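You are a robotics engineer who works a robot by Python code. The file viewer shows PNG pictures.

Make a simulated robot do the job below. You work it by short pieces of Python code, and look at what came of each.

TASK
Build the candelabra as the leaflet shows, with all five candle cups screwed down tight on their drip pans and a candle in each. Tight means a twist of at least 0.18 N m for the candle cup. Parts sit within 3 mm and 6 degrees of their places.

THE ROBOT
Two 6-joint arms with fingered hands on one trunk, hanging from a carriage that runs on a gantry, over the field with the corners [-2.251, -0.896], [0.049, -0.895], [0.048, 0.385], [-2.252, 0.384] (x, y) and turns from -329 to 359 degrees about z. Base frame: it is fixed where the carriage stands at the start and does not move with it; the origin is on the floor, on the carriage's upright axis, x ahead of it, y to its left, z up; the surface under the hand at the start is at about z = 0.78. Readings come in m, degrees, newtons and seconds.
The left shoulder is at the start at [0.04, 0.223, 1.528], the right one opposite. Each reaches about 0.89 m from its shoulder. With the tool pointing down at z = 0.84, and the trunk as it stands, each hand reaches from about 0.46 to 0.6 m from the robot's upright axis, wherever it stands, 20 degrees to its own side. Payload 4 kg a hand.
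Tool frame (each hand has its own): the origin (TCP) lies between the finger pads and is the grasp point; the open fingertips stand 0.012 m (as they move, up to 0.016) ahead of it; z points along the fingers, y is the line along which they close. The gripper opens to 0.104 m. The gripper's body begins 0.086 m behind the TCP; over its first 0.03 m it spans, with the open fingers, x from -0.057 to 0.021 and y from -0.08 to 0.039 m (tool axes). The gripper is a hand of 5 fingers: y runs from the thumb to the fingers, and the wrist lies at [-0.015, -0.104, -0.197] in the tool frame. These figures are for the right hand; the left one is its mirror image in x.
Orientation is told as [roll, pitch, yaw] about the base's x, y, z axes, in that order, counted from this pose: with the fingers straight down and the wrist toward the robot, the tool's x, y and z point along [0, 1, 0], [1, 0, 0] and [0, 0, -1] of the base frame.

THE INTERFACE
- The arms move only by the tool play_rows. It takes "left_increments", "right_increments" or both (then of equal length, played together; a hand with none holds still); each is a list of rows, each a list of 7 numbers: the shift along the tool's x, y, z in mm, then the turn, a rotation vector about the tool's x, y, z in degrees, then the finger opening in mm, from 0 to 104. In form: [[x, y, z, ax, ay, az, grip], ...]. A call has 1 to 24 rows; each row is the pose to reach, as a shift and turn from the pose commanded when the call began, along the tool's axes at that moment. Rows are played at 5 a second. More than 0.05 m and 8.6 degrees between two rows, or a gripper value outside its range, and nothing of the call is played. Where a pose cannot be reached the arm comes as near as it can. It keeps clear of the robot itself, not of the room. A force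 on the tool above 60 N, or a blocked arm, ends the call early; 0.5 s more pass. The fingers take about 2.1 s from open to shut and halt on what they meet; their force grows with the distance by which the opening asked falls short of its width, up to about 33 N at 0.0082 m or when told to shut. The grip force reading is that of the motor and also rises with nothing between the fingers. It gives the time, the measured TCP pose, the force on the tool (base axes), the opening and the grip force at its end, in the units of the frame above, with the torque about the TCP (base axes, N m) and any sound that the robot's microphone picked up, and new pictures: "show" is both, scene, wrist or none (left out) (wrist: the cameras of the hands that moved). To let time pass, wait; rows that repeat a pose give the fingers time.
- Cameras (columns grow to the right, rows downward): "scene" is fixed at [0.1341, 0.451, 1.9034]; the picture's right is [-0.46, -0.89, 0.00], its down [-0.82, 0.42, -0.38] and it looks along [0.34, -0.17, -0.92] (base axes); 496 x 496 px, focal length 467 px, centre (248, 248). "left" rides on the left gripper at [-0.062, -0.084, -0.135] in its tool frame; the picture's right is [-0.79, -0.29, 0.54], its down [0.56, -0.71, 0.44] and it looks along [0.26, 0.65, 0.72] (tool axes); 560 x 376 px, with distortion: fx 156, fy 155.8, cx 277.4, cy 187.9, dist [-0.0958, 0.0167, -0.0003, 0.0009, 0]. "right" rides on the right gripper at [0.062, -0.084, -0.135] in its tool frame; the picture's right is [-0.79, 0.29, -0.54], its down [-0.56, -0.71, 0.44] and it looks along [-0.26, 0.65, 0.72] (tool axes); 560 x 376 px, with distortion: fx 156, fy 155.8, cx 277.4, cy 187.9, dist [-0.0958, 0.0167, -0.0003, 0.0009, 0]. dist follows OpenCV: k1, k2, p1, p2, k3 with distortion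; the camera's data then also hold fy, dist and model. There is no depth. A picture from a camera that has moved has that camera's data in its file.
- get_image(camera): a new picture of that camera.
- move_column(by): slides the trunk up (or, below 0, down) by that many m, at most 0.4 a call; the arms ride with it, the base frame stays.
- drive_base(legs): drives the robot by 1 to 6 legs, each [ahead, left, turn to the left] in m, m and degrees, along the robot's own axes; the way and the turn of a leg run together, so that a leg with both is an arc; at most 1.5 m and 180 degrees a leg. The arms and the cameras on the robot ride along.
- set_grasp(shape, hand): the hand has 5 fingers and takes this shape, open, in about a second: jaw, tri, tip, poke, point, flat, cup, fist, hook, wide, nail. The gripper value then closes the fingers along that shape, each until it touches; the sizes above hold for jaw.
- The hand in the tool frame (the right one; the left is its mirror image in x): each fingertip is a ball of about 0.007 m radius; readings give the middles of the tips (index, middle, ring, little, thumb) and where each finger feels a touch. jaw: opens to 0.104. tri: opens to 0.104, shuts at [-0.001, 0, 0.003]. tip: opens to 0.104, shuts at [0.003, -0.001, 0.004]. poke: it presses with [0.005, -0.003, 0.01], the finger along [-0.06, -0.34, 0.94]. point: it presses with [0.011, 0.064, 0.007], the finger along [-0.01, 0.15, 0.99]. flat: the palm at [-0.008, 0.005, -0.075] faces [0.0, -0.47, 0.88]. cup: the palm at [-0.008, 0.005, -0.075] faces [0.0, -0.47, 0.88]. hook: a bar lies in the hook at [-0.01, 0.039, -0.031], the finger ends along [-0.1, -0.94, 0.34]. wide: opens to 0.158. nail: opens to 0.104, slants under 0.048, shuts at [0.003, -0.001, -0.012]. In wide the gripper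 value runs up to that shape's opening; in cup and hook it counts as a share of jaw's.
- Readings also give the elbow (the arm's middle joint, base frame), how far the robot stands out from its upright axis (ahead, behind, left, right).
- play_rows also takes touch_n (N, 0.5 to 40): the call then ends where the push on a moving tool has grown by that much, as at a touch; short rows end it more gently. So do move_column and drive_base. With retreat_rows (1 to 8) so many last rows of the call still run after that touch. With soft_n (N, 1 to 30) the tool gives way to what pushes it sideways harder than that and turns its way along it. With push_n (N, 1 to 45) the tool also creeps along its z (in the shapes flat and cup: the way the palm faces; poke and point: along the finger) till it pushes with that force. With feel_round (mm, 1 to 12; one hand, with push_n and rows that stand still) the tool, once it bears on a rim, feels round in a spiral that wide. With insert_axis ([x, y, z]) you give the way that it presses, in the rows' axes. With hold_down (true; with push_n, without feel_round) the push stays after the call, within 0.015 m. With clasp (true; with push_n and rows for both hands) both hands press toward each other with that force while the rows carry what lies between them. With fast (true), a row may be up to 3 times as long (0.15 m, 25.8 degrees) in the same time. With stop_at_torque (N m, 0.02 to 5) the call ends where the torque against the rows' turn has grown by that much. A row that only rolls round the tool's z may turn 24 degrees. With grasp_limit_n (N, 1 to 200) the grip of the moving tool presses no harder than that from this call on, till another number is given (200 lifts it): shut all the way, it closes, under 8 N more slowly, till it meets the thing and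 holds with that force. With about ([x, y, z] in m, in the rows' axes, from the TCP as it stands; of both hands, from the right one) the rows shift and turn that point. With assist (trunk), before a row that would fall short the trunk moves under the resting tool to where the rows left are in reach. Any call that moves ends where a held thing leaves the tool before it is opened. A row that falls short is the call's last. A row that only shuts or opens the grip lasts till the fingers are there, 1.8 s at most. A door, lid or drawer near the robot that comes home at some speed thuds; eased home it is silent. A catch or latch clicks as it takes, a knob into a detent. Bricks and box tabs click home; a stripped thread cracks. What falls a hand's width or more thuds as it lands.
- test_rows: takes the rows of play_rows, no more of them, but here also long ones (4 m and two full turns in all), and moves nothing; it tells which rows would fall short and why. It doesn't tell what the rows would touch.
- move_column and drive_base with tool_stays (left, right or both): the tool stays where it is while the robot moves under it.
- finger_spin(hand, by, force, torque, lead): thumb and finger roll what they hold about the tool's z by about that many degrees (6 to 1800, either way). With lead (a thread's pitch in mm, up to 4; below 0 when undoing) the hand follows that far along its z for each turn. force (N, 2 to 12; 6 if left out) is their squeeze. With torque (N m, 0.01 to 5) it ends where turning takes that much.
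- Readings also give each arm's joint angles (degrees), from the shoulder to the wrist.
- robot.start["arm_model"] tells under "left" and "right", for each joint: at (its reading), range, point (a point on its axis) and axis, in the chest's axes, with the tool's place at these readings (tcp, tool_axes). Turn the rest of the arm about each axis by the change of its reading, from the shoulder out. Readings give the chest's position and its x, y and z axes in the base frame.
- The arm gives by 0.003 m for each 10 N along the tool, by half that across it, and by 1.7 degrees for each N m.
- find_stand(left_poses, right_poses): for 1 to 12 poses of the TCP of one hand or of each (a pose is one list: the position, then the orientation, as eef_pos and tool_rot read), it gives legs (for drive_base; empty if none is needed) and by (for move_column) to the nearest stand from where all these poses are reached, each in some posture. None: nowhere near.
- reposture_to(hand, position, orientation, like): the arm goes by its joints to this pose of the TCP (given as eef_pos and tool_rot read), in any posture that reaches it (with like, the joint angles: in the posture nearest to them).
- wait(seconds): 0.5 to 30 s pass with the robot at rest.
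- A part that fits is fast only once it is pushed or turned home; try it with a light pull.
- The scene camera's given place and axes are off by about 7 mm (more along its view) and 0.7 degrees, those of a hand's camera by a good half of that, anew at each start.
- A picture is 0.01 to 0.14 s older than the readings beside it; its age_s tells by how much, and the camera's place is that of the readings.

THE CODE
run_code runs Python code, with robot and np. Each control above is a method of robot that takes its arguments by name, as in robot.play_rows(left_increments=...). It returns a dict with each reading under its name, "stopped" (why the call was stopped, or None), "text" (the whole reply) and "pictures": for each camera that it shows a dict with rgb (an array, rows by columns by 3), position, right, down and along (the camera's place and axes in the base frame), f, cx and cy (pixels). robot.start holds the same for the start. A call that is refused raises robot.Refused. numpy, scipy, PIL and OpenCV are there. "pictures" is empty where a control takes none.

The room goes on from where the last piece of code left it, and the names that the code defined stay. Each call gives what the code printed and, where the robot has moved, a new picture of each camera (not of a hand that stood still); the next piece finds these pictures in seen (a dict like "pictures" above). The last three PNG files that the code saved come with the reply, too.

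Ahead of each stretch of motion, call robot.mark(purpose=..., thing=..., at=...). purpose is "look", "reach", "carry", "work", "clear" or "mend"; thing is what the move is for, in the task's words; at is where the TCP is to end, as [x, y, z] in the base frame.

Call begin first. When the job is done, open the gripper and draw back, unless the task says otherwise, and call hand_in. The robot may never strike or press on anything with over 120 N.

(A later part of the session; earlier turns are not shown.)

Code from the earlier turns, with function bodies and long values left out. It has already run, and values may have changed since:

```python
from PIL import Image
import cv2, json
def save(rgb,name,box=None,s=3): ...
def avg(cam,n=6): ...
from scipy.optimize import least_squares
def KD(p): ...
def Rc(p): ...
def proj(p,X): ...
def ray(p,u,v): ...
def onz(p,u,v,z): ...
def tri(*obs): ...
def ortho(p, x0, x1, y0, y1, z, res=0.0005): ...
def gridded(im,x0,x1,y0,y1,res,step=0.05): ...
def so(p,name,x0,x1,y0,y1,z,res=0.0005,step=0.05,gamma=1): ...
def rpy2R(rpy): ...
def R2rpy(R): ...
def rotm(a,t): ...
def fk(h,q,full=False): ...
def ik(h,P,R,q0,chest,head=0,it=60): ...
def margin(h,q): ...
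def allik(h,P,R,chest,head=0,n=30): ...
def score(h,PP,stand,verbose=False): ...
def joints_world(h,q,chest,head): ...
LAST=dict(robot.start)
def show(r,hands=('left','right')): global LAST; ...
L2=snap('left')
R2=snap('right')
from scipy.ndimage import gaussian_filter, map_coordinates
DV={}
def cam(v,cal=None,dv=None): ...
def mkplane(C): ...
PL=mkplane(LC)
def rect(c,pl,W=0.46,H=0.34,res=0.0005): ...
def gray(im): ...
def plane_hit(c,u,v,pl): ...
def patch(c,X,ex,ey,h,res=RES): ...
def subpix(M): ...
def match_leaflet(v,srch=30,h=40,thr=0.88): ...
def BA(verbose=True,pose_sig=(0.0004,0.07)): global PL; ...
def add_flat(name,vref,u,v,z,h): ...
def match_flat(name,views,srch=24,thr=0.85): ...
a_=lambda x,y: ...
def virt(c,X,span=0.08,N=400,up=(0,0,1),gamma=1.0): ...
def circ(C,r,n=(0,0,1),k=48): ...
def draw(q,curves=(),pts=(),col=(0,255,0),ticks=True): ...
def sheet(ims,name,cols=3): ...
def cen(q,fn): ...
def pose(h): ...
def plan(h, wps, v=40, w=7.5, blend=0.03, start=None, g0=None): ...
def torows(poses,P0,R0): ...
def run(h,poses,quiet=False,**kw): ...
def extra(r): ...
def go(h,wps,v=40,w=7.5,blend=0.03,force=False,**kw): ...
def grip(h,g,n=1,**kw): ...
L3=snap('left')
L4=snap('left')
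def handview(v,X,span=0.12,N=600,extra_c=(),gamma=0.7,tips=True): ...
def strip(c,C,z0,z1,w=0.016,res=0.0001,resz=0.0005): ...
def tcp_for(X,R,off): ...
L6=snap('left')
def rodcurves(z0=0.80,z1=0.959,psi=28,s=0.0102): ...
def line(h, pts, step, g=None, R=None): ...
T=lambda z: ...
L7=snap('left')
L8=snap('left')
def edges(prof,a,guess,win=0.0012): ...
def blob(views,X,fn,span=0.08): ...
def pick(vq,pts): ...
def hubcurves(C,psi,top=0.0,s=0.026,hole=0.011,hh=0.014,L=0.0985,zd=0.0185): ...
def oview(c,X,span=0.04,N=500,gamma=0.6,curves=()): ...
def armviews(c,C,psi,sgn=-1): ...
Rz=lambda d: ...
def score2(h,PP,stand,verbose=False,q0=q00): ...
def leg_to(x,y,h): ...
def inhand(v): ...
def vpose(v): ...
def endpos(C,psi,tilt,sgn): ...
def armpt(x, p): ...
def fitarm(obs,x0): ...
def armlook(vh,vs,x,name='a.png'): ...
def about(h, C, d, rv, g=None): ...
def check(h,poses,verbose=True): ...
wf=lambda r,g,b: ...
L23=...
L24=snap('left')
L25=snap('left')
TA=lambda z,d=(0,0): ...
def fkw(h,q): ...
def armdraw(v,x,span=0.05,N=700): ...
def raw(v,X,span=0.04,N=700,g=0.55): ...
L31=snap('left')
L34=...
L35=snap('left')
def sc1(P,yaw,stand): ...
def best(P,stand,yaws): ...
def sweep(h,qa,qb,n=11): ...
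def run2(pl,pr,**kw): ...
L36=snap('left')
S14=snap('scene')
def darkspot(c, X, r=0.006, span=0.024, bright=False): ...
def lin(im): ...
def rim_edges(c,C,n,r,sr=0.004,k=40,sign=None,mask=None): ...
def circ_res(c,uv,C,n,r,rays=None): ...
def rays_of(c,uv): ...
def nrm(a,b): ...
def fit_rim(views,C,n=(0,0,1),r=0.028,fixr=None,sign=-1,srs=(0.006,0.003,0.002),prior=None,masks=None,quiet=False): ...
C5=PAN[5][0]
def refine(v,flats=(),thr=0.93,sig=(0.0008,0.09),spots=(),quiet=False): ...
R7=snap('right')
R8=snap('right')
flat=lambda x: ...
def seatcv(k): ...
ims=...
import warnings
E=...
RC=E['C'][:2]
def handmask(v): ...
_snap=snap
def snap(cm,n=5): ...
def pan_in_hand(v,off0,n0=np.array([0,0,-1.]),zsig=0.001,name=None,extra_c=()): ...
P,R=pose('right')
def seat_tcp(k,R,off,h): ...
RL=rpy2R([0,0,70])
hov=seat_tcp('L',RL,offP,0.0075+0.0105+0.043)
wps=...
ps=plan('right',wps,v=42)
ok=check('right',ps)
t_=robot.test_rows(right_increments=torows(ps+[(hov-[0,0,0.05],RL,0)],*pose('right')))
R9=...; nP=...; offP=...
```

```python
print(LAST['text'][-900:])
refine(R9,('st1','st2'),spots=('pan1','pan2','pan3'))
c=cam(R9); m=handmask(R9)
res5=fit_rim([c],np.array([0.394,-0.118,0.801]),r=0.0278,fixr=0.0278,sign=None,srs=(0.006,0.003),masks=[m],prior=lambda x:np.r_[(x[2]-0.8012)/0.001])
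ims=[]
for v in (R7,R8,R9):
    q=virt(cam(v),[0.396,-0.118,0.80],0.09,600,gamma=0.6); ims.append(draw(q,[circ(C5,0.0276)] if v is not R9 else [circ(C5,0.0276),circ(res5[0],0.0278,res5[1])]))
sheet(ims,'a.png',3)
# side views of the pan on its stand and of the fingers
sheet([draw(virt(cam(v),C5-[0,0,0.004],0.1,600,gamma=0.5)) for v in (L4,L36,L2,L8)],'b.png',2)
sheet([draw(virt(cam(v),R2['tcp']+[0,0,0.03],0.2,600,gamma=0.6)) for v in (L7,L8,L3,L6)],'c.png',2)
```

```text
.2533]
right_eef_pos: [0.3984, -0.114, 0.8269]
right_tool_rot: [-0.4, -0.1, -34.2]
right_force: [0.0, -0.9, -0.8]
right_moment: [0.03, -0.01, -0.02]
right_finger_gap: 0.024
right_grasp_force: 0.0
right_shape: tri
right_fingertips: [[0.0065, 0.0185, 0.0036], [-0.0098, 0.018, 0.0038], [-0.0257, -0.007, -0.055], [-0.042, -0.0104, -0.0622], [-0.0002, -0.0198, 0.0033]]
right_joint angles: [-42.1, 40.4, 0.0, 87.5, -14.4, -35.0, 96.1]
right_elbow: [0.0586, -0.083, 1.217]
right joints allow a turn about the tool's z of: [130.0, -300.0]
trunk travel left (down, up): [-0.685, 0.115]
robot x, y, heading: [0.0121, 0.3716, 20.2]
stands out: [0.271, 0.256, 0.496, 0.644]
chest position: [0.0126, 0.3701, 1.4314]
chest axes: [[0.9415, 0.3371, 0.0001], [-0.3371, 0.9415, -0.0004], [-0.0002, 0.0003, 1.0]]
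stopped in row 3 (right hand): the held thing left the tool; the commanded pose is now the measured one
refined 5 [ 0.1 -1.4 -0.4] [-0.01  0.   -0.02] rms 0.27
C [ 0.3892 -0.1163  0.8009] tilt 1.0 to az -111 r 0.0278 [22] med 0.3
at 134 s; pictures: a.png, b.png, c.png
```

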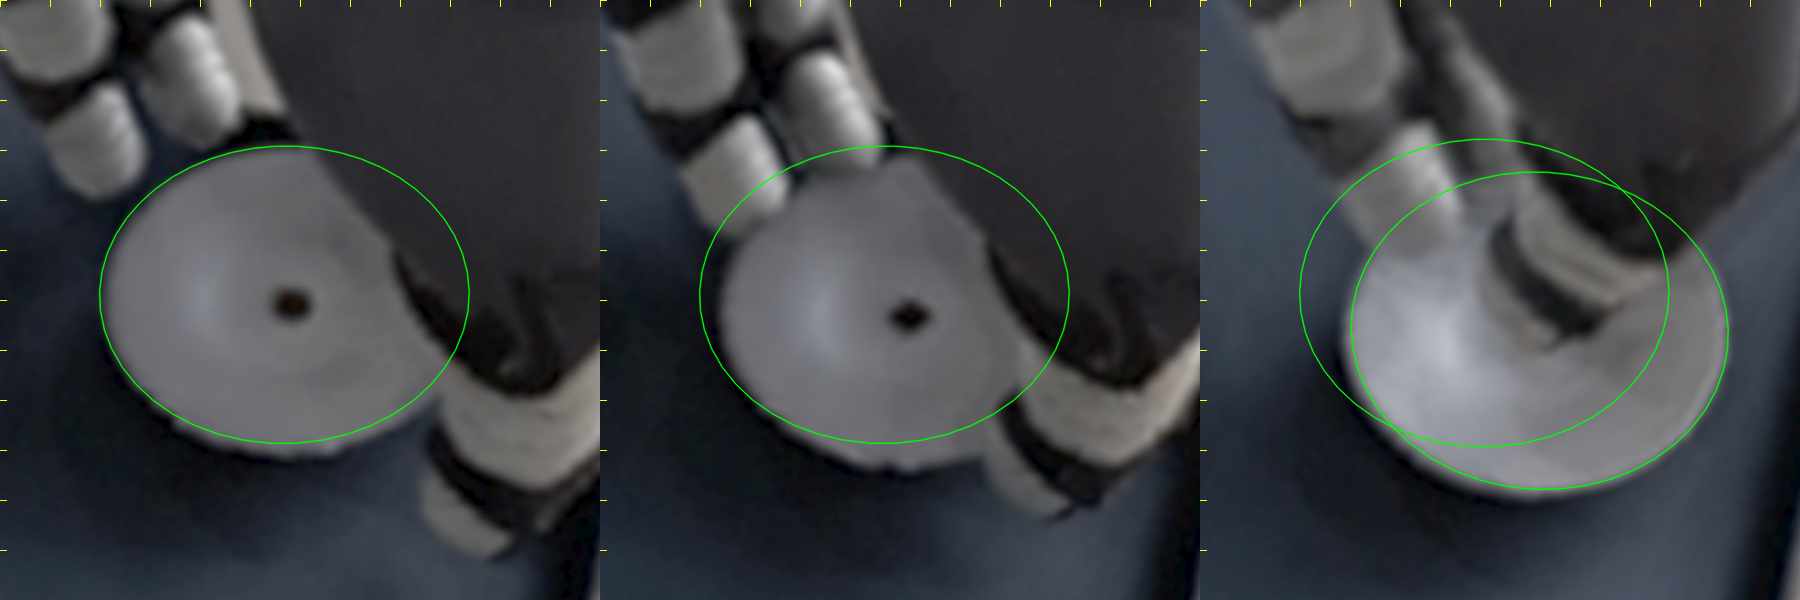

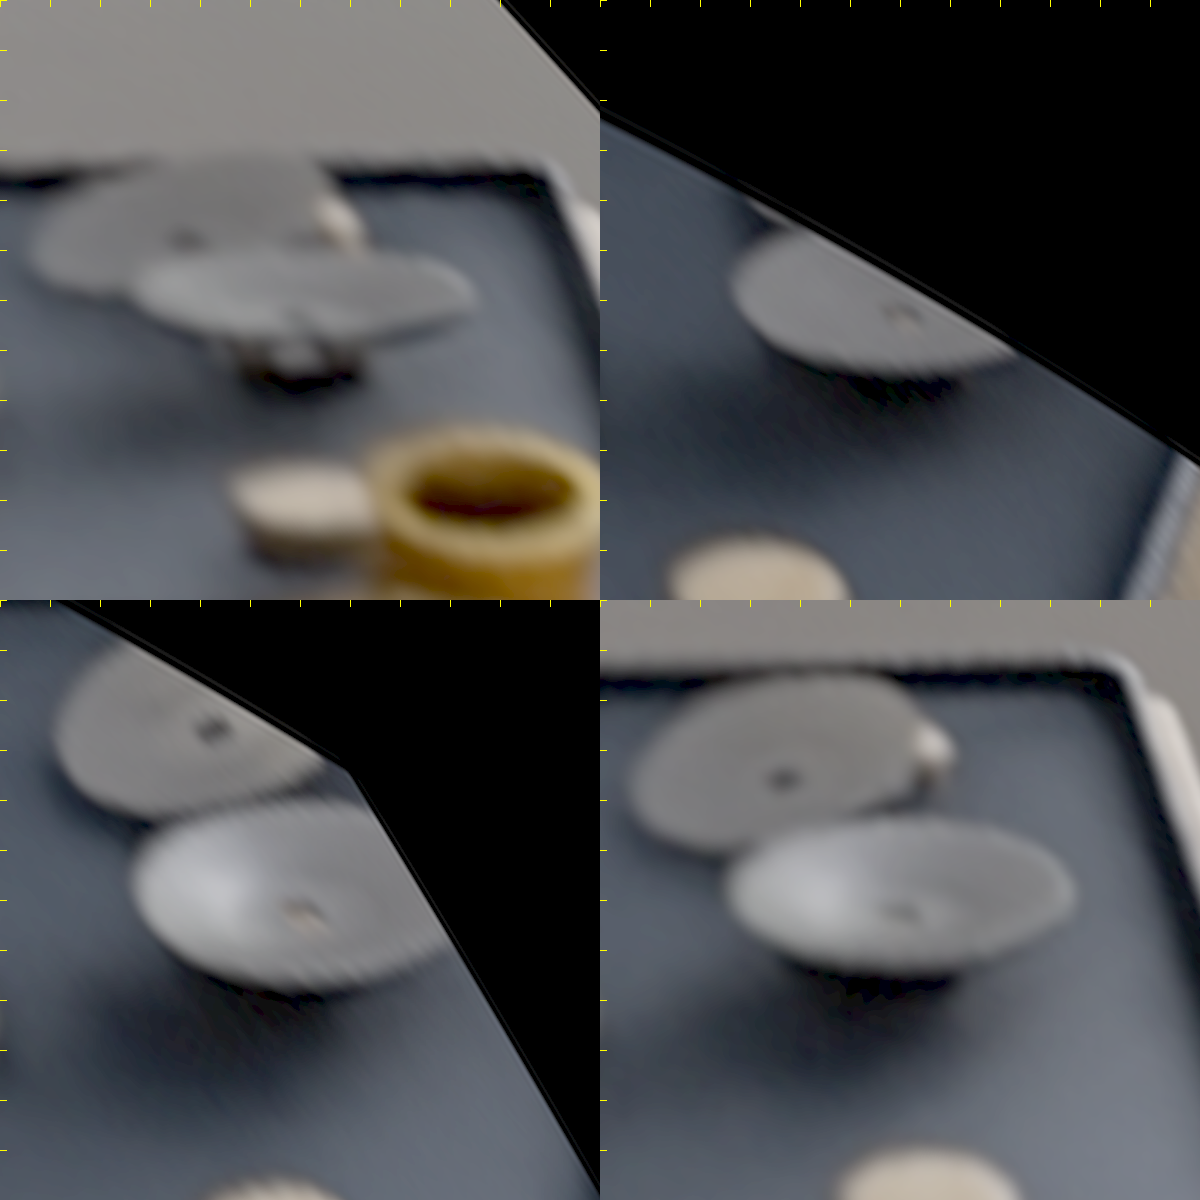

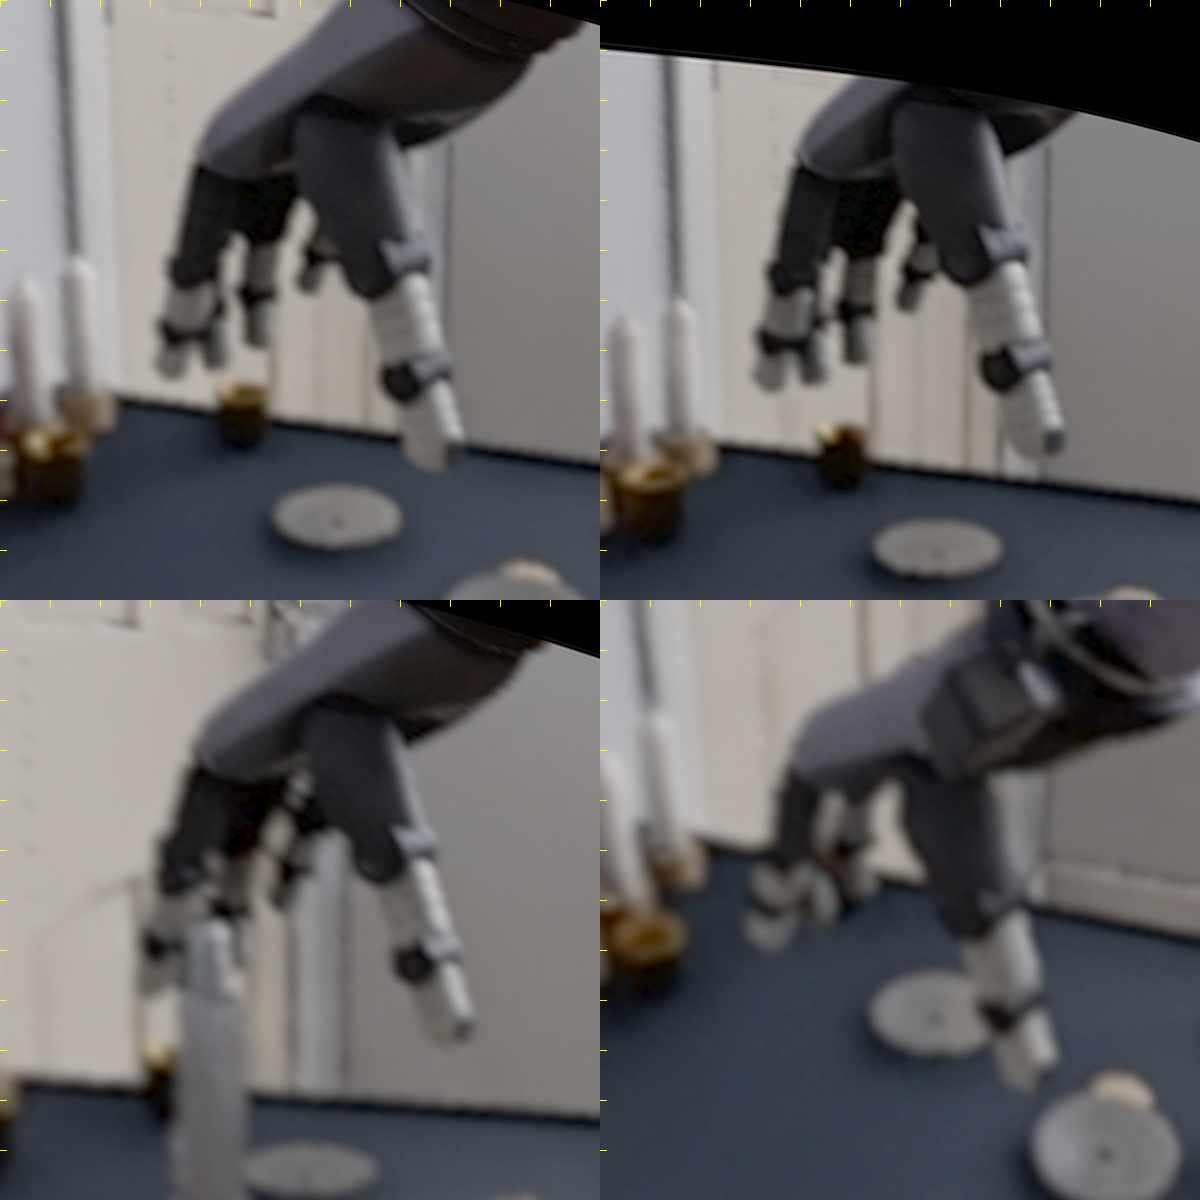

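```python
C5=np.array([0.3890,-0.1163,0.8009]); Rp5=rpy2R([0,0,-52])
Pg=tcp_for(C5,Rp5,np.array([-0.001,-0.002,-0.002])); print(Pg)
robot.mark(purpose='mend',thing='drip pan',at=list(Pg))
Pv,Rv=vpose(R9); P,R=pose('right'); e_=P-Pv
ps=[(P+[0,0,0.001],R,45)]+plan('right',[(Pg+e_+[0,0,0.027],Rp5,65)],v=10,w=6,g0=45)
r=run('right',ps)
R10=snap('right'); refine(R10,('st1','st2'),spots=('pan1','pan2','pan3')); print(r['right_fingertips'])
c=cam(R10); Hx,con=darkspot(c,C5-[0,0,0.0055])
res5=fit_rim([c],C5,r=0.0278,fixr=0.0278,sign=None,srs=(0.004,0.002),masks=[handmask(R10)],prior=lambda x:np.r_[(x[2]-0.8012)/0.001,(proj(c,x[:3]-0.006*nrm(*x[3:5]))[0]-proj(c,Hx)[0])/0.2])
Image.fromarray(handview(R10,C5,0.14,700,extra_c=[circ(res5[0],0.0278,res5[1]),circ(res5[0]-0.0055*res5[1],0.0035)])[1]).save('a.png')
```

```text
[ 0.39101933 -0.11726036  0.7989    ]
t 135.8 stopped None base [0.0122, 0.3715, 20.2] chest [0.0125, 0.3703, 1.4313]
  right [0.3921, -0.1166, 0.8253] [-0.1, 0.0, -52.1] F [0.5, -0.4, -1.5] M [0.02, 0.03, -0.02] gap 0.0433 gf 0.0 q [-38.8, 37.2, 0.0, 89.6, -11.4, -49.4, 104.0]
   > right joints allow a turn about the tool's z of: [110.0, -40.0]
refined 5 [-0.9 -0.6 -0.5] [-0.    0.02 -0.01] rms 0.19
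[[0.0086, 0.0298, 0.004], [-0.0099, 0.0299, 0.0035], [-0.0257, -0.007, -0.055], [-0.042, -0.0104, -0.0622], [-0.0004, -0.0319, 0.0027]]
C [ 0.389  -0.1178  0.7988] tilt 1.0 to az 158 r 0.0278 [29] med 0.18
at 136 s; pictures: scene, right, a.png
```

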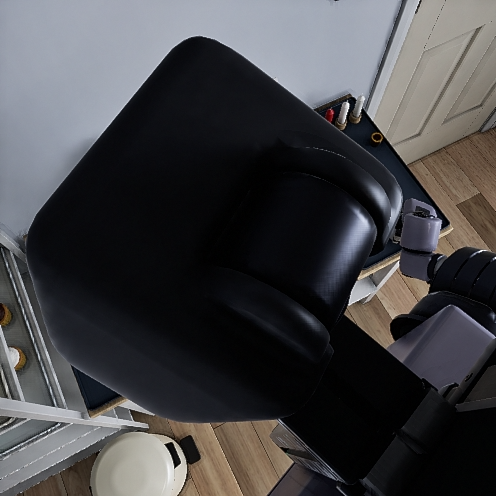

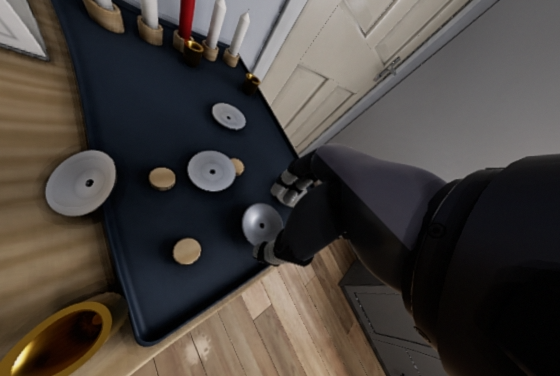

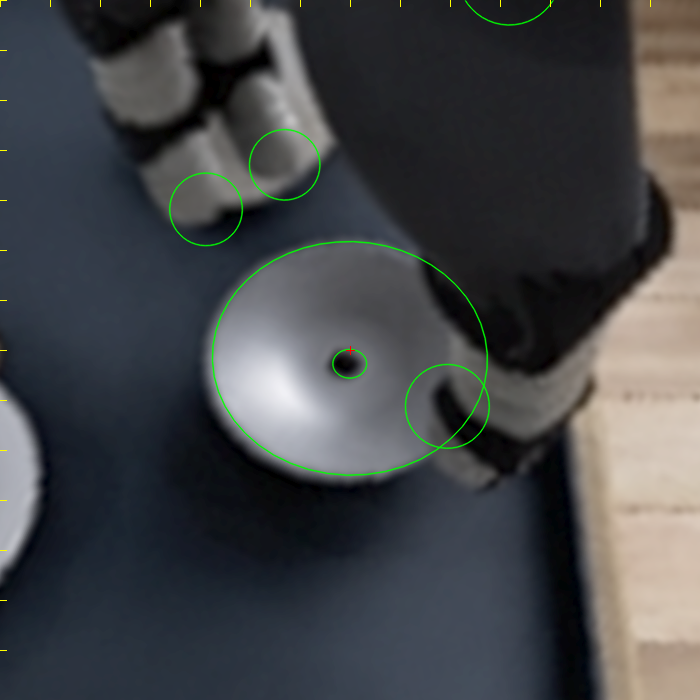

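```python
C5=np.array([0.3886,-0.1167,0.8009]); Pg=tcp_for(C5,Rp5,np.array([-0.001,-0.002,-0.002]))
Pv,Rv=vpose(R10); P,R=pose('right'); tg=Pg+(P-Pv)
r=run('right',[(P,R,65)]+line('right',[tg+[0,0,0.016],tg],4.5,g=65,R=Rp5),touch_n=3.5); print(r['right_fingertips'])
R11=snap('right'); refine(R11,('st1','st2'),spots=('pan1','pan2','pan3')); Pv,Rv=vpose(R11); print('pan in tool',np.round(Rv.T@(C5-Pv)*1e3,1))
Image.fromarray(handview(R11,C5,0.12,700,extra_c=[circ(C5,0.0275),circ(C5-[0,0,0.0055],0.0035)])[1]).save('a.png')
```

```text
t 138.1 stopped None base [0.0122, 0.3715, 20.2] chest [0.0124, 0.3703, 1.4313]
  right [0.391, -0.1169, 0.7993] [-0.2, 0.0, -52.1] F [-0.2, 0.5, 0.3] M [0.03, 0.0, -0.03] gap 0.0641 gf 0.1 q [-35.2, 33.7, 0.0, 83.5, -14.0, -45.9, 102.4]
   > right joints allow a turn about the tool's z of: [120.0, -150.0]
[[0.009, 0.0385, 0.0044], [-0.0095, 0.04, 0.0042], [-0.0257, -0.007, -0.055], [-0.042, -0.0104, -0.0622], [0.0002, -0.0404, 0.0034]]
refined 5 [-0.5 -0.9  1. ] [ 0.01 -0.03  0.01] rms 0.37
pan in tool [-0.9 -2.1 -0.6]
at 138 s; pictures: scene, right, a.png
```

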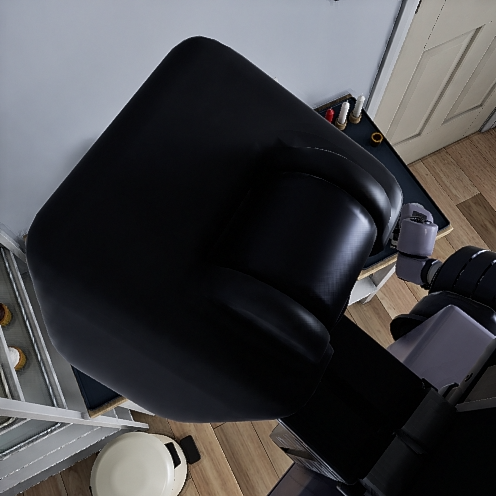

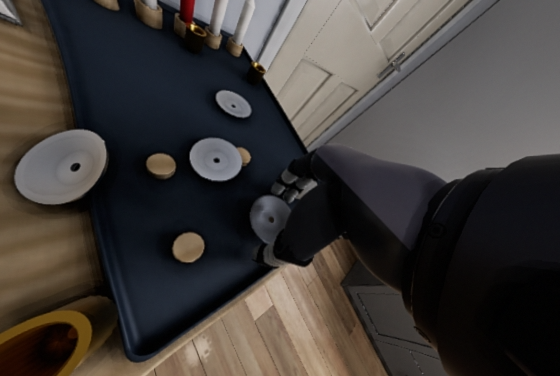

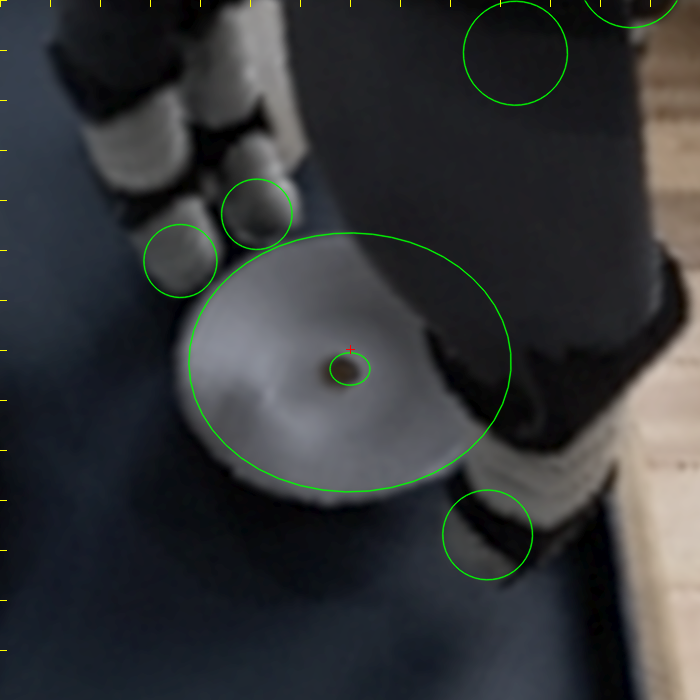

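```python
r=grip('right',0,n=2,grasp_limit_n=5)
if r['right_grasp_force']<3.5: r=grip('right',0,n=2)
R12=snap('right'); offP,nP=pan_in_hand(R12,np.array([0,-0.001,-0.001]))
P,R=pose('right')
robot.mark(purpose='carry',thing='drip pan',at=list(seat_tcp('L',RL,offP,0.0075)))
r=run('right',[(P+[0,0,z],R,0) for z in(0.003,0.008,0.015,0.022)]); print(r['right_fingertips'])
R13=snap('right'); offP,nP=pan_in_hand(R13,offP,nP,name='a.png')
```

```text
t 139.8 stopped None base [0.0122, 0.3715, 20.2] chest [0.0125, 0.3703, 1.4313]
  right [0.3913, -0.117, 0.7996] [-0.1, 0.0, -52.1] F [0.4, -0.8, -0.6] M [0.0, -0.01, 0.0] gap 0.0475 gf 4.4 q [-35.2, 33.7, 0.0, 83.5, -14.0, -45.9, 102.5]
   > left_mean force: [-0.1, 0.05, 0.03]
   > right_mean force: [-0.05, -0.15, 0.03]
   > right_touch: [[0.0072, 0.0249, 0.0036], [-0.0076, 0.0252, 0.0032], -, -, [0.0005, -0.0278, 0.0027]]
   > right joints allow a turn about the tool's z of: [120.0, -150.0]
  tips [[0.0086, 0.0302, 0.0041], [-0.0092, 0.0305, 0.0049], [-0.0264, -0.007, -0.0618], [-0.0413, -0.0104, -0.0676], [0.0003, -0.0344, 0.0031]]
C [ 0.3895 -0.1152  0.8002] tilt 3.2 to az -141 r 0.0278 [15] med 0.37
in tool [-0.3 -2.5 -0.6] normal in tool [-0.057  0.001 -0.998] hole contrast 88
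t 140.9 stopped None base [0.0122, 0.3715, 20.2] chest [0.0124, 0.3703, 1.4313]
  right [0.3905, -0.1166, 0.8219] [-0.2, 0.0, -52.1] F [-0.3, -0.3, -0.6] M [-0.01, 0.02, 0.0] gap 0.048 gf 4.8 q [-38.6, 36.8, 0.0, 89.1, -11.8, -49.0, 104.0]
   > right_touch: [[0.0069, 0.0259, 0.0031], [-0.0087, 0.0253, 0.0034], -, -, [0.0012, -0.0281, 0.0029]]
   > right joints allow a turn about the tool's z of: [110.0, -40.0]
[[0.0083, 0.0319, 0.0039], [-0.0092, 0.0305, 0.0049], [-0.0269, -0.005, -0.064], [-0.0437, -0.0077, -0.0698], [0.0, -0.0329, 0.003]]
C [ 0.3891 -0.1152  0.8222] tilt 3.2 to az -136 r 0.0278 [14] med 0.26
in tool [-0.2 -2.  -0.3] normal in tool [-0.06   0.006 -0.998] hole contrast 79
at 141 s; pictures: scene, right, a.png
```

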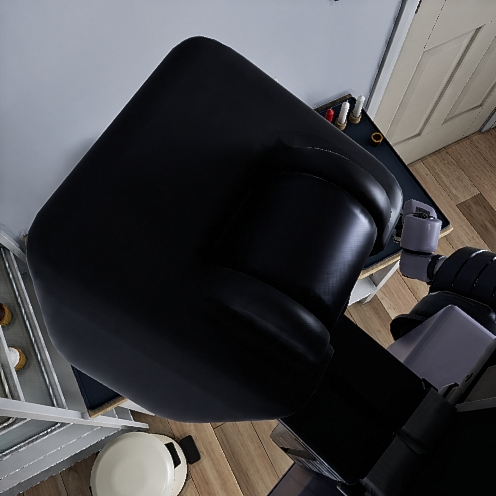

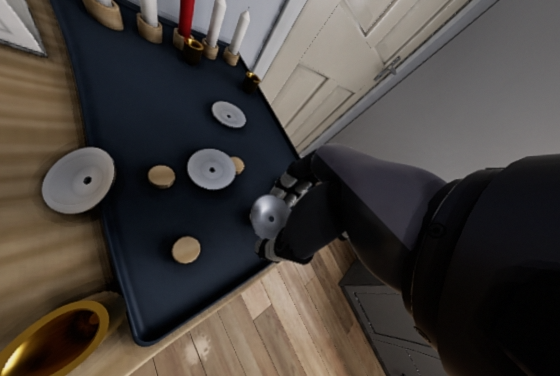

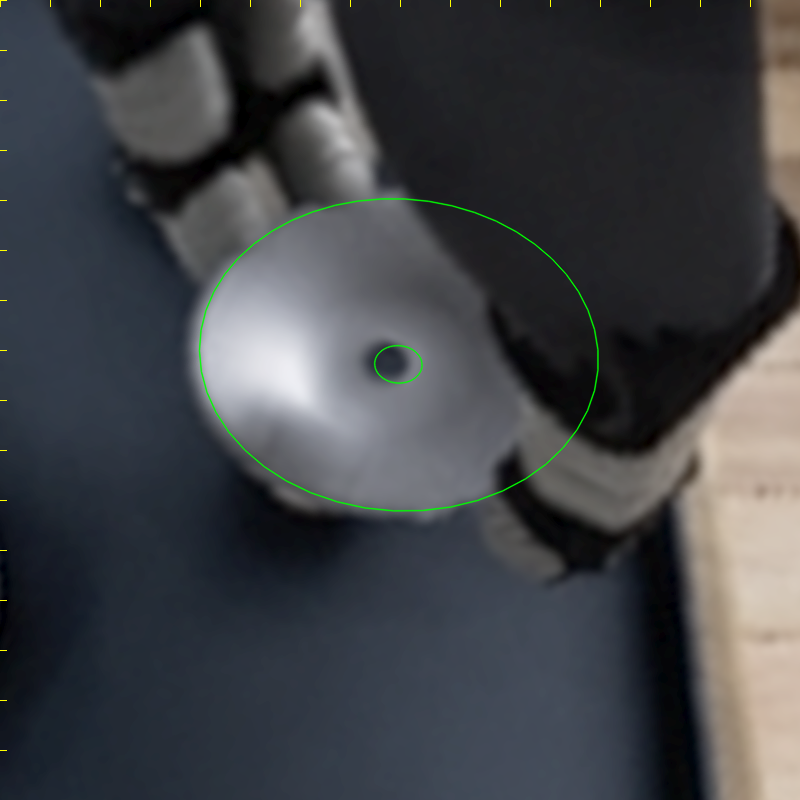

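```python
def touch_y(ts,r=0.0271):
    ys=[]
    for t in ts:
        if not t: continue
        p=[x for x in t if x is not None and not isinstance(x,str)]
        if len(p)==3:
            f=np.mean([x[1]-np.sqrt(r*r-x[0]**2) for x in p[:2]]); ys.append((f+p[2][1]+r)/2)
        elif len(p)==2: ys.append((p[0][1]+p[1][1])/2)
    return float(np.mean(ys))
print(R13['touch'])
def pan_in_hand(v,off0,n0=np.array([0,0,-1.]),ty=None,name=None,extra_c=(),zsig=0.003):
    c=cam(v); c['_lin']=(c['rgb'].astype(np.float32)/255)**1.3; P,R=vpose(v); C=P+R@off0; n=R@n0; m=handmask(v)
    if ty is None: ty=touch_y([v['touch']])
    for it in range(3):
        Hc=C-0.006*n; Hx,con=darkspot(c,Hc,r=0.0065); Hb,conb=darkspot(c,Hc,r=0.0065,bright=True)
        if conb>con*1.3: Hx,con=Hb,conb
        uvh=proj(c,Hx)[0]
        ed=rim_edges(c,C,n,0.0276,0.004 if it==0 else 0.0025,k=60,mask=m); d=rays_of(c,ed)
        def f(x):
            o=R.T@(x[:3]-P); nn=nrm(*x[3:5]); e=circ_res(c,ed,x[:3],nn,0.0277,d)/0.5
            return np.r_[np.sign(e)*np.sqrt(np.log1p(e*e)),(o[2]-off0[2])/zsig,(o[1]-ty)/0.0004,(proj(c,x[:3]-0.006*nn)[0]-uvh)/(0.12 if con>10 else 3)]
        x=least_squares(f,np.r_[C,n[0]/n[2],n[1]/n[2]],x_scale=[1e-3]*3+[0.03]*2).x; C,n=x[:3],nrm(*x[3:5])
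    off=R.T@(C-P); print('pan',np.round(C,4),'in tool',np.round(off*1e3,1),'touch y %.1f'%(ty*1e3),'normal',np.round(n,3),'hole contrast %.0f'%con,len(ed))
    if name:
        q=virt(c,C-[0,0,0.015],0.12,800,gamma=0.7); Image.fromarray(draw(q,[circ(C,0.0277,n),circ(C-0.006*n,0.0034,n)]+list(extra_c))).save(name)
    return off,R.T@n
TCH=[R12['touch'],R13['touch']]
offP,nP=pan_in_hand(R13,offP,ty=touch_y(TCH),name='b.png')
P,R=pose('right'); hov=seat_tcp('L',RL,offP,0.0075+0.0105+0.043)
wps=[(P+[0.012,0.02,0.035],[0,0,-45],0),([0.46,0.03,0.93],[0,0,-5],0),([0.46,0.14,1.0],[0,0,30],0),([0.455,0.27,1.005],[0,0,62],0),(hov+[0,0,0.04],RL,0),(hov,RL,0)]
r=go('right',wps,v=38,w=7)
if r and not r['stopped']:
    R14=snap('right'); refine(R14); TCH.append(R14['touch'])
    offP,nP=pan_in_hand(R14,offP,nP,ty=touch_y(TCH[-2:]),name='a.png',extra_c=seatcv('L'))
```

```text
[[0.0069, 0.0259, 0.0031], [-0.0087, 0.0253, 0.0034], None, None, [0.0012, -0.0281, 0.0029]]
pan [ 0.3905 -0.1159  0.8215] in tool [ 0.5 -0.6  0.4] touch y -0.8 normal [-0.167  0.021  0.986] hole contrast 81 24
check n=22 margin 12 maxdq 13 min|q6| 44 q2 -4..52 rack 0.49 err 0.0000 [ -4.  -4.   0. 116.  24. -87. -47.]
t 145.8 stopped None base [0.0122, 0.3715, 20.2] chest [0.0125, 0.3703, 1.4313]
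  right [0.4563, 0.3489, 0.9497] [-0.1, -0.1, 69.9] F [0.4, -1.0, 0.4] M [0.01, -0.02, 0.03] gap 0.048 gf 4.6 q [-3.8, -4.3, 0.0, 115.8, 23.9, -87.4, -47.2]
   > right_touch: [[0.0075, 0.0264, 0.0032], [-0.0068, 0.0251, 0.0031], -, -, [0.001, -0.0281, 0.0032]]
   > right joints allow a turn about the tool's z of: [20.0, -50.0]
refined 2 [ 0.   0.3 -0.2] [0.01 0.01 0.02] rms 0.06
pan [0.4557 0.3488 0.9514] in tool [ 0.4 -0.6 -1.9] touch y -0.7 normal [-0.149 -0.143  0.979] hole contrast 33 20
at 146 s; pictures: scene, right, b.png, a.png
```

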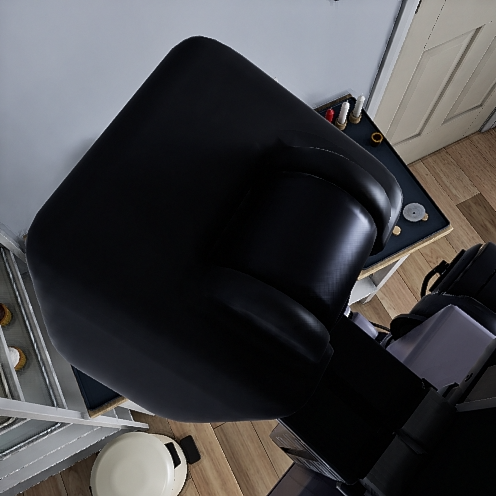

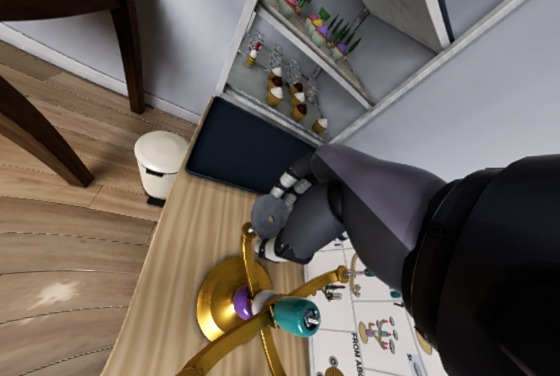

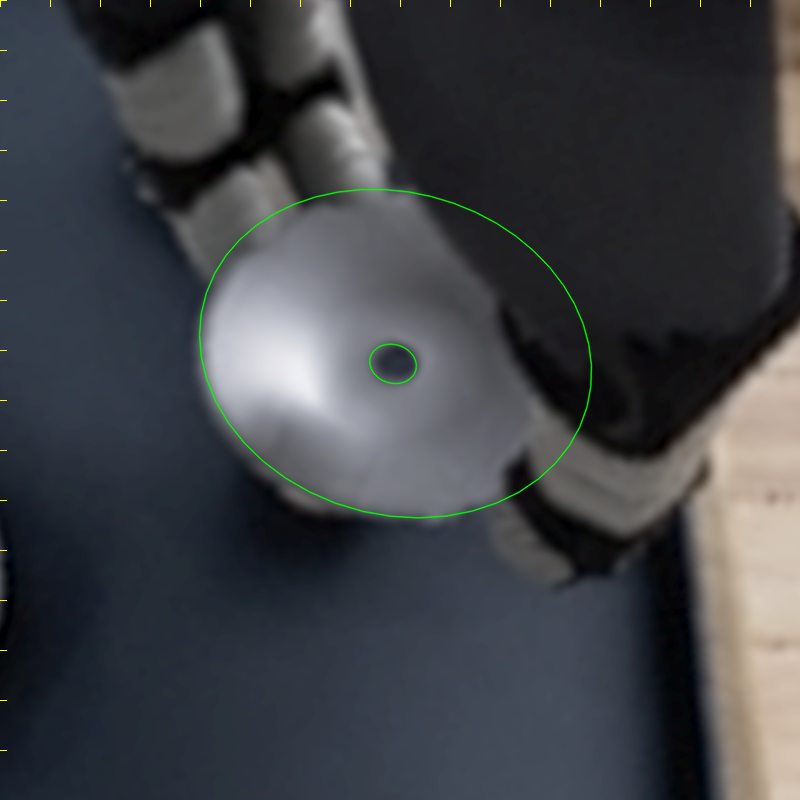

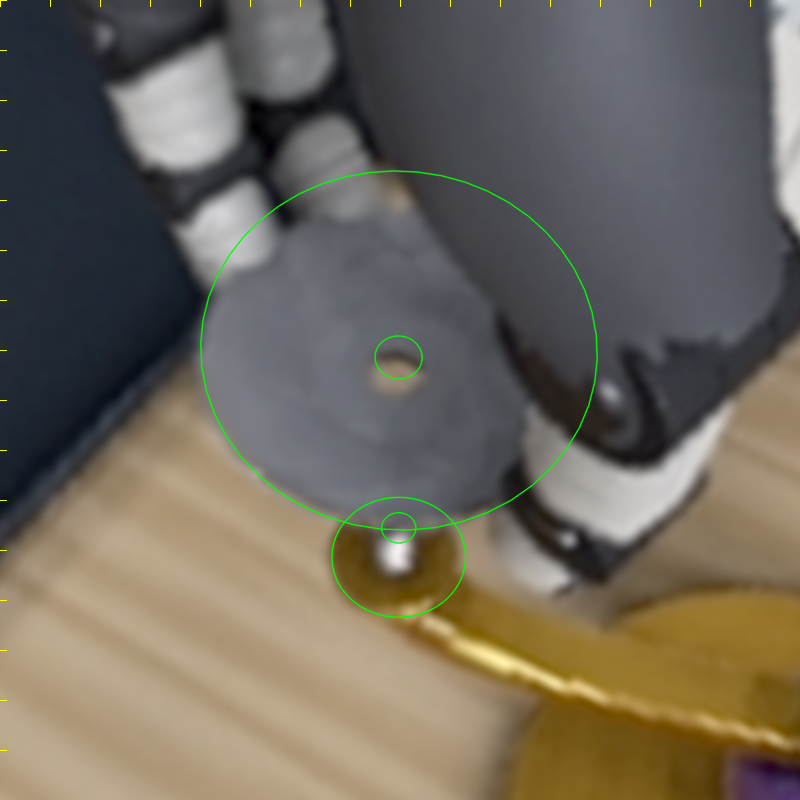

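```python
ZTAB=0.781
HM=np.zeros((376,560),np.uint8); cv2.fillPoly(HM,[np.array([(238,272),(240,200),(268,165),(310,140),(350,142),(445,174),(480,161),(560,148),(560,376),(425,376),(400,322),(345,244),(308,272),(258,293)])],1)
def capsule(m,c,A,B,r):
    for t in np.linspace(0,1,max(2,int(np.linalg.norm(np.array(A)-B)/r*2)+1)):
        p=np.array(A)*(1-t)+np.array(B)*t; d=p-c['position']
        if d@c['along']<0.03 or d@c['along']/np.linalg.norm(d)<0.3: continue
        uv=proj(c,circ(p,r*1.08,d,14))
        if np.abs(uv).max()<3000: cv2.fillConvexPoly(m,cv2.convexHull(np.round(uv).astype(np.int32)),1)
PLACED={}
CUPS0=[[0.483,0.097],[0.398,0.089],[0.383,0.037]]
def candmask(c):
    m=np.zeros((376,560),np.uint8)
    capsule(m,c,[*RC,0.785],[*RC,0.786],0.074); capsule(m,c,[*RC,0.80],[*RC,0.975],0.03)
    for k in E:
        capsule(m,c,[*RC,E[k][2]-0.025],E[k]-[0,0,0.012],0.018)
        capsule(m,c,E[k],E[k]+[0,0,0.005],0.034 if k in PLACED else 0.018)
        if PLACED.get(k,0)>0.01: capsule(m,c,E[k],E[k]+[0,0,PLACED[k]],0.021)
    for p in CUPS0: capsule(m,c,[*p,0.79],[*p,0.81],0.024)
    return m
def hp(im):
    g=np.log(gray(im)+12); return gaussian_filter(g,0.8)-gaussian_filter(g,3.0)
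def track(v1,v2,sig=(0.0012,0.12),quiet=False):
    # pose of v2 from v1 by aligning the table and leaflet planes
    c1=cam(v1); I1,I2=hp(v1['rgb']),hp(v2['rgb']); k=np.ones((13,13),np.uint8)
    m1=cv2.dilate(HM|candmask(c1),k); DV.setdefault(v2['id'],np.zeros(6)); m2=cv2.dilate(HM|candmask(cam(v2)),k)
    gy,gx=np.gradient(I1); G=np.hypot(gx,gy); vv,uu=np.nonzero((m1==0)&(G>0.002)); ok=(uu>6)&(uu<553)&(vv>6)&(vv<369); uu,vv=uu[ok],vv[ok]
    d=rays_of(c1,np.c_[uu,vv].astype(float)); o=c1['position']; m,ex,ey=PL; n=np.cross(ex,ey)
    with np.errstate(all='ignore'):
        sl=((m-o)@n)/(d@n); Xl=o+d*sl[:,None]; a=(Xl-m)@ex; b=(Xl-m)@ey; onl=(sl>0)&(np.abs(a)<0.2)&(np.abs(b)<0.14)&(Xl[:,2]>0.79)
        st_=(ZTAB-o[2])/d[:,2]; Xt_=o+d*st_[:,None]; ont=(st_>0)&(Xt_[:,0]>0.325)&(Xt_[:,0]<0.635)&(Xt_[:,1]>0.035)&(Xt_[:,1]<0.50)&~onl
    X=np.where(onl[:,None],Xl,Xt_); sel=onl|ont; uv=proj(cam(v2),X[sel]); X=X[sel]; ref=I1[vv[sel],uu[sel]]; isl=onl[sel]
    ok=(uv[:,0]>6)&(uv[:,0]<553)&(uv[:,1]>6)&(uv[:,1]<369); ok[ok]&=m2[uv[ok,1].astype(int),uv[ok,0].astype(int)]==0
    X,ref,isl=X[ok],ref[ok],isl[ok]
    if len(X)<200: print('track: too few',len(X)); return
    x=DV[v2['id']].copy()
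    for blur in (1.5,0):
        J2=gaussian_filter(I2,blur) if blur else I2
        rf=map_coordinates(gaussian_filter(I1,blur),proj(c1,X)[:,::-1].T,order=1) if blur else ref
        def f(dv):
            u=proj(cam(v2,dv=dv),X); s=map_coordinates(J2,[u[:,1],u[:,0]],order=1); e=np.zeros(len(X))
            for g in(isl,~isl):
                if g.sum()>20:
                    kk=rf[g].std()/s[g].std(); e[g]=(kk*s[g]-rf[g])/(0.35*np.median(np.abs(rf[g]))+0.15*np.abs(rf[g])+0.002)
            return np.r_[np.sign(e)*np.sqrt(np.log1p(e*e))/4,dv[:3]/sig[0],dv[3:]/np.radians(sig[1])]
        s=least_squares(f,x,x_scale=0.001,diff_step=None,jac=lambda dv:np.array([(f(dv+h)-f(dv-h))/2e-4 for h in np.eye(6)*1e-4]).T,max_nfev=15); x=s.x
    DV[v2['id']]=x; sd=np.sqrt(np.diag(np.linalg.inv(s.jac.T@s.jac)))
    if not quiet: print('track',int(isl.sum()),int((~isl).sum()),np.round(x[:3]*1e3,1),np.round(np.degrees(x[3:]),2),'+-',np.round(sd[:3]*1e3,2),'cost/n %.3f'%(2*s.cost*16/len(X)))
# hole by eye in the last close-up, depth from the touch readings
def hole_from(v,q,uv,ty):
    P,R=vpose(v); d=ray(q,*uv); o=q['position']; s=(ty-(R.T@(o-P))[1])/(R.T@d)[1]; return R.T@(o+s*d-P)
Pv,Rv=vpose(R14); q=virt(cam(R14),Pv+Rv@offP-[0,0,0.015],0.12,800)
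offH=hole_from(R14,q,(397,370),-0.0007); print('hole in tool',offH)
seat=fit_rim([R14],E['L'],r=0.0122,fixr=0.0122,sign=None,srs=(0.002,),prior=lambda x:np.r_[x[3:5]/0.01,(x[2]-E['L'][2])/0.0002])
seat2=onz(q,396.5,557,E['L'][2]); print(seat2)
Image.fromarray(draw(virt(cam(R14),E['L'],0.04,600,gamma=0.7),seatcv('L')+[circ(E['L'],0.003)])).save('a.png')
```

```text
hole in tool [ 0.00090089 -0.0007      0.00511518]
C [0.4542 0.349  0.8877] tilt 0.1 to az 90 r 0.0122 [24] med 0.34
[0.45426156 0.34841911 0.8877    ]
at 146 s; pictures: a.png
```

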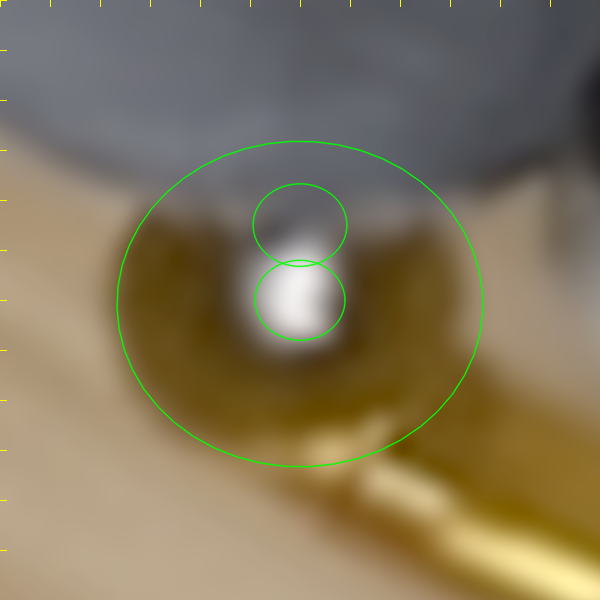

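```python
def toward(v,off,X,h='right'):
    # TCP target (in reading terms) that brings the tool point off to X, judged from view v
    Pv,Rv=vpose(v); P,R=pose(h); return P+(np.array(X)-(Pv+Rv@off))
def err(v,off,X):
    Pv,Rv=vpose(v); e=Pv+Rv@off-np.array(X); print('error mm',np.round(e*1e3,2)); return e
SL=np.array([0.4542,0.3486,E['L'][2]])
tg=toward(R14,offH,SL+[0,0,0.0105+0.0015+0.003]); P,R=pose('right')
r=go('right',[(tg,R,0)],v=12)
R15=snap('right'); track(R14,R15); e=err(R15,offH,SL)
Pv,Rv=vpose(R15); q=virt(cam(R15),Pv+Rv@offH,0.08,700,gamma=0.7)
Image.fromarray(draw(q,[circ(Pv+Rv@offH,0.0035),circ(SL+[0,0,0.0105],0.003),circ(Pv+Rv@offH+[0,0,0.006],0.0277)])).save('a.png')
```

```text
check n=5 margin 19 maxdq 2 min|q6| 80 q2 -4..-3 rack 0.49 err 0.0000 [ -5.  -3.   0. 110.  25. -80. -50.]
t 147.0 stopped None base [0.0122, 0.3715, 20.2] chest [0.0124, 0.3703, 1.4313]
  right [0.4566, 0.3459, 0.9089] [-0.1, -0.2, 69.7] F [0.0, -0.4, -0.6] M [-0.02, -0.01, 0.0] gap 0.048 gf 4.7 q [-4.9, -3.5, 0.0, 109.3, 24.9, -80.3, -50.1]
   > right_touch: [[0.0063, 0.0263, 0.0038], [-0.0081, 0.0245, 0.003], -, -, [0.0023, -0.0279, 0.0032]]
   > right joints allow a turn about the tool's z of: [20.0, -60.0]
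track 0 12395 [-0.7  0.9 -0.7] [-0.06  0.04  0.14] +- [0.22 0.3  0.23] cost/n 0.386
error mm [ 0.58 -2.17 15.42]
at 147 s; pictures: scene, right, a.png
```

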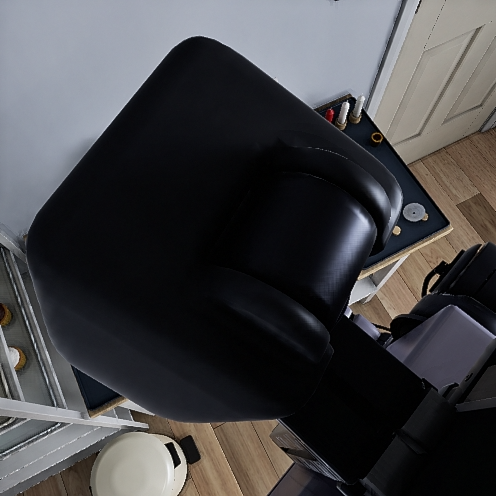

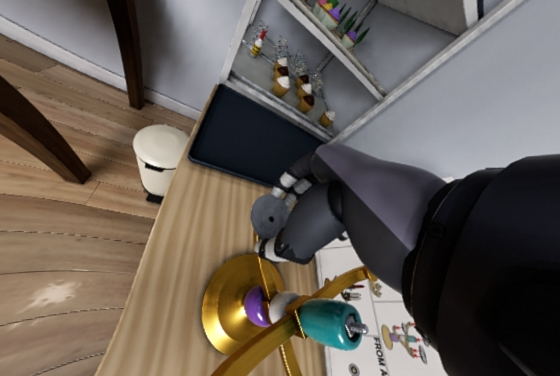

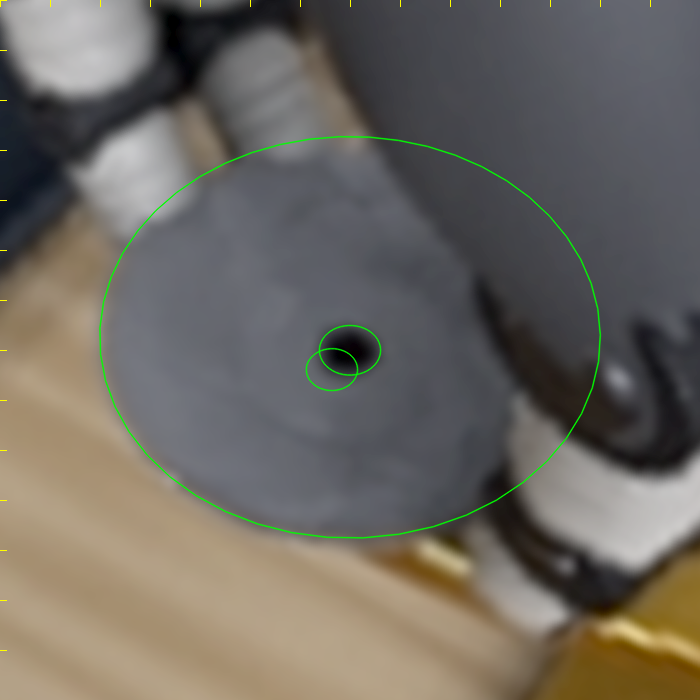

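```python
P,R=pose('right'); d=np.array([-e[0],-e[1],0])
r=run('right',[(P+d*0.6+[0,0,-0.001],R,0),(P+d+[0,0,-0.0022],R,0),(P+d+[0,0,-0.0022],R,0)])
R16=snap('right'); track(R14,R16); e=err(R16,offH,SL)
def panlook(v,S,name='a.png',span=0.08):
    Pv,Rv=vpose(v); H=Pv+Rv@offH; q=virt(cam(v),H,span,600,gamma=0.7); q2=virt(cam(v),H,0.025,600,gamma=0.6)
    sheet([draw(q,[circ(H,0.0035),circ(S+[0,0,0.0105],0.003),circ(H-0.0055*(Rv@nH),0.0277,Rv@nH)]),draw(q2,[circ(H,0.0035),circ(S+[0,0,0.0105],0.003)])],name,2); return q2
nH=np.array([0,0,1.])
panlook(R16,SL)
```

```text
t 147.7 stopped None base [0.0122, 0.3715, 20.2] chest [0.0125, 0.3704, 1.4313]
  right [0.456, 0.3497, 0.9064] [-0.1, -0.3, 69.7] F [-0.2, -0.7, 0.5] M [0.01, -0.01, -0.03] gap 0.048 gf 5.1 q [-5.0, -4.0, 0.0, 109.2, 24.5, -80.1, -50.4]
   > right_touch: [[0.0069, 0.0254, 0.0022], [-0.0085, 0.0252, 0.0033], -, -, [0.0012, -0.0278, 0.0035]]
   > right joints allow a turn about the tool's z of: [20.0, -60.0]
track 0 12043 [-1.1  0.5 -0.2] [-0.12  0.04  0.12] +- [0.21 0.3  0.22] cost/n 0.363
error mm [-0.41  1.28 13.43]
at 148 s; pictures: scene, a.png
```

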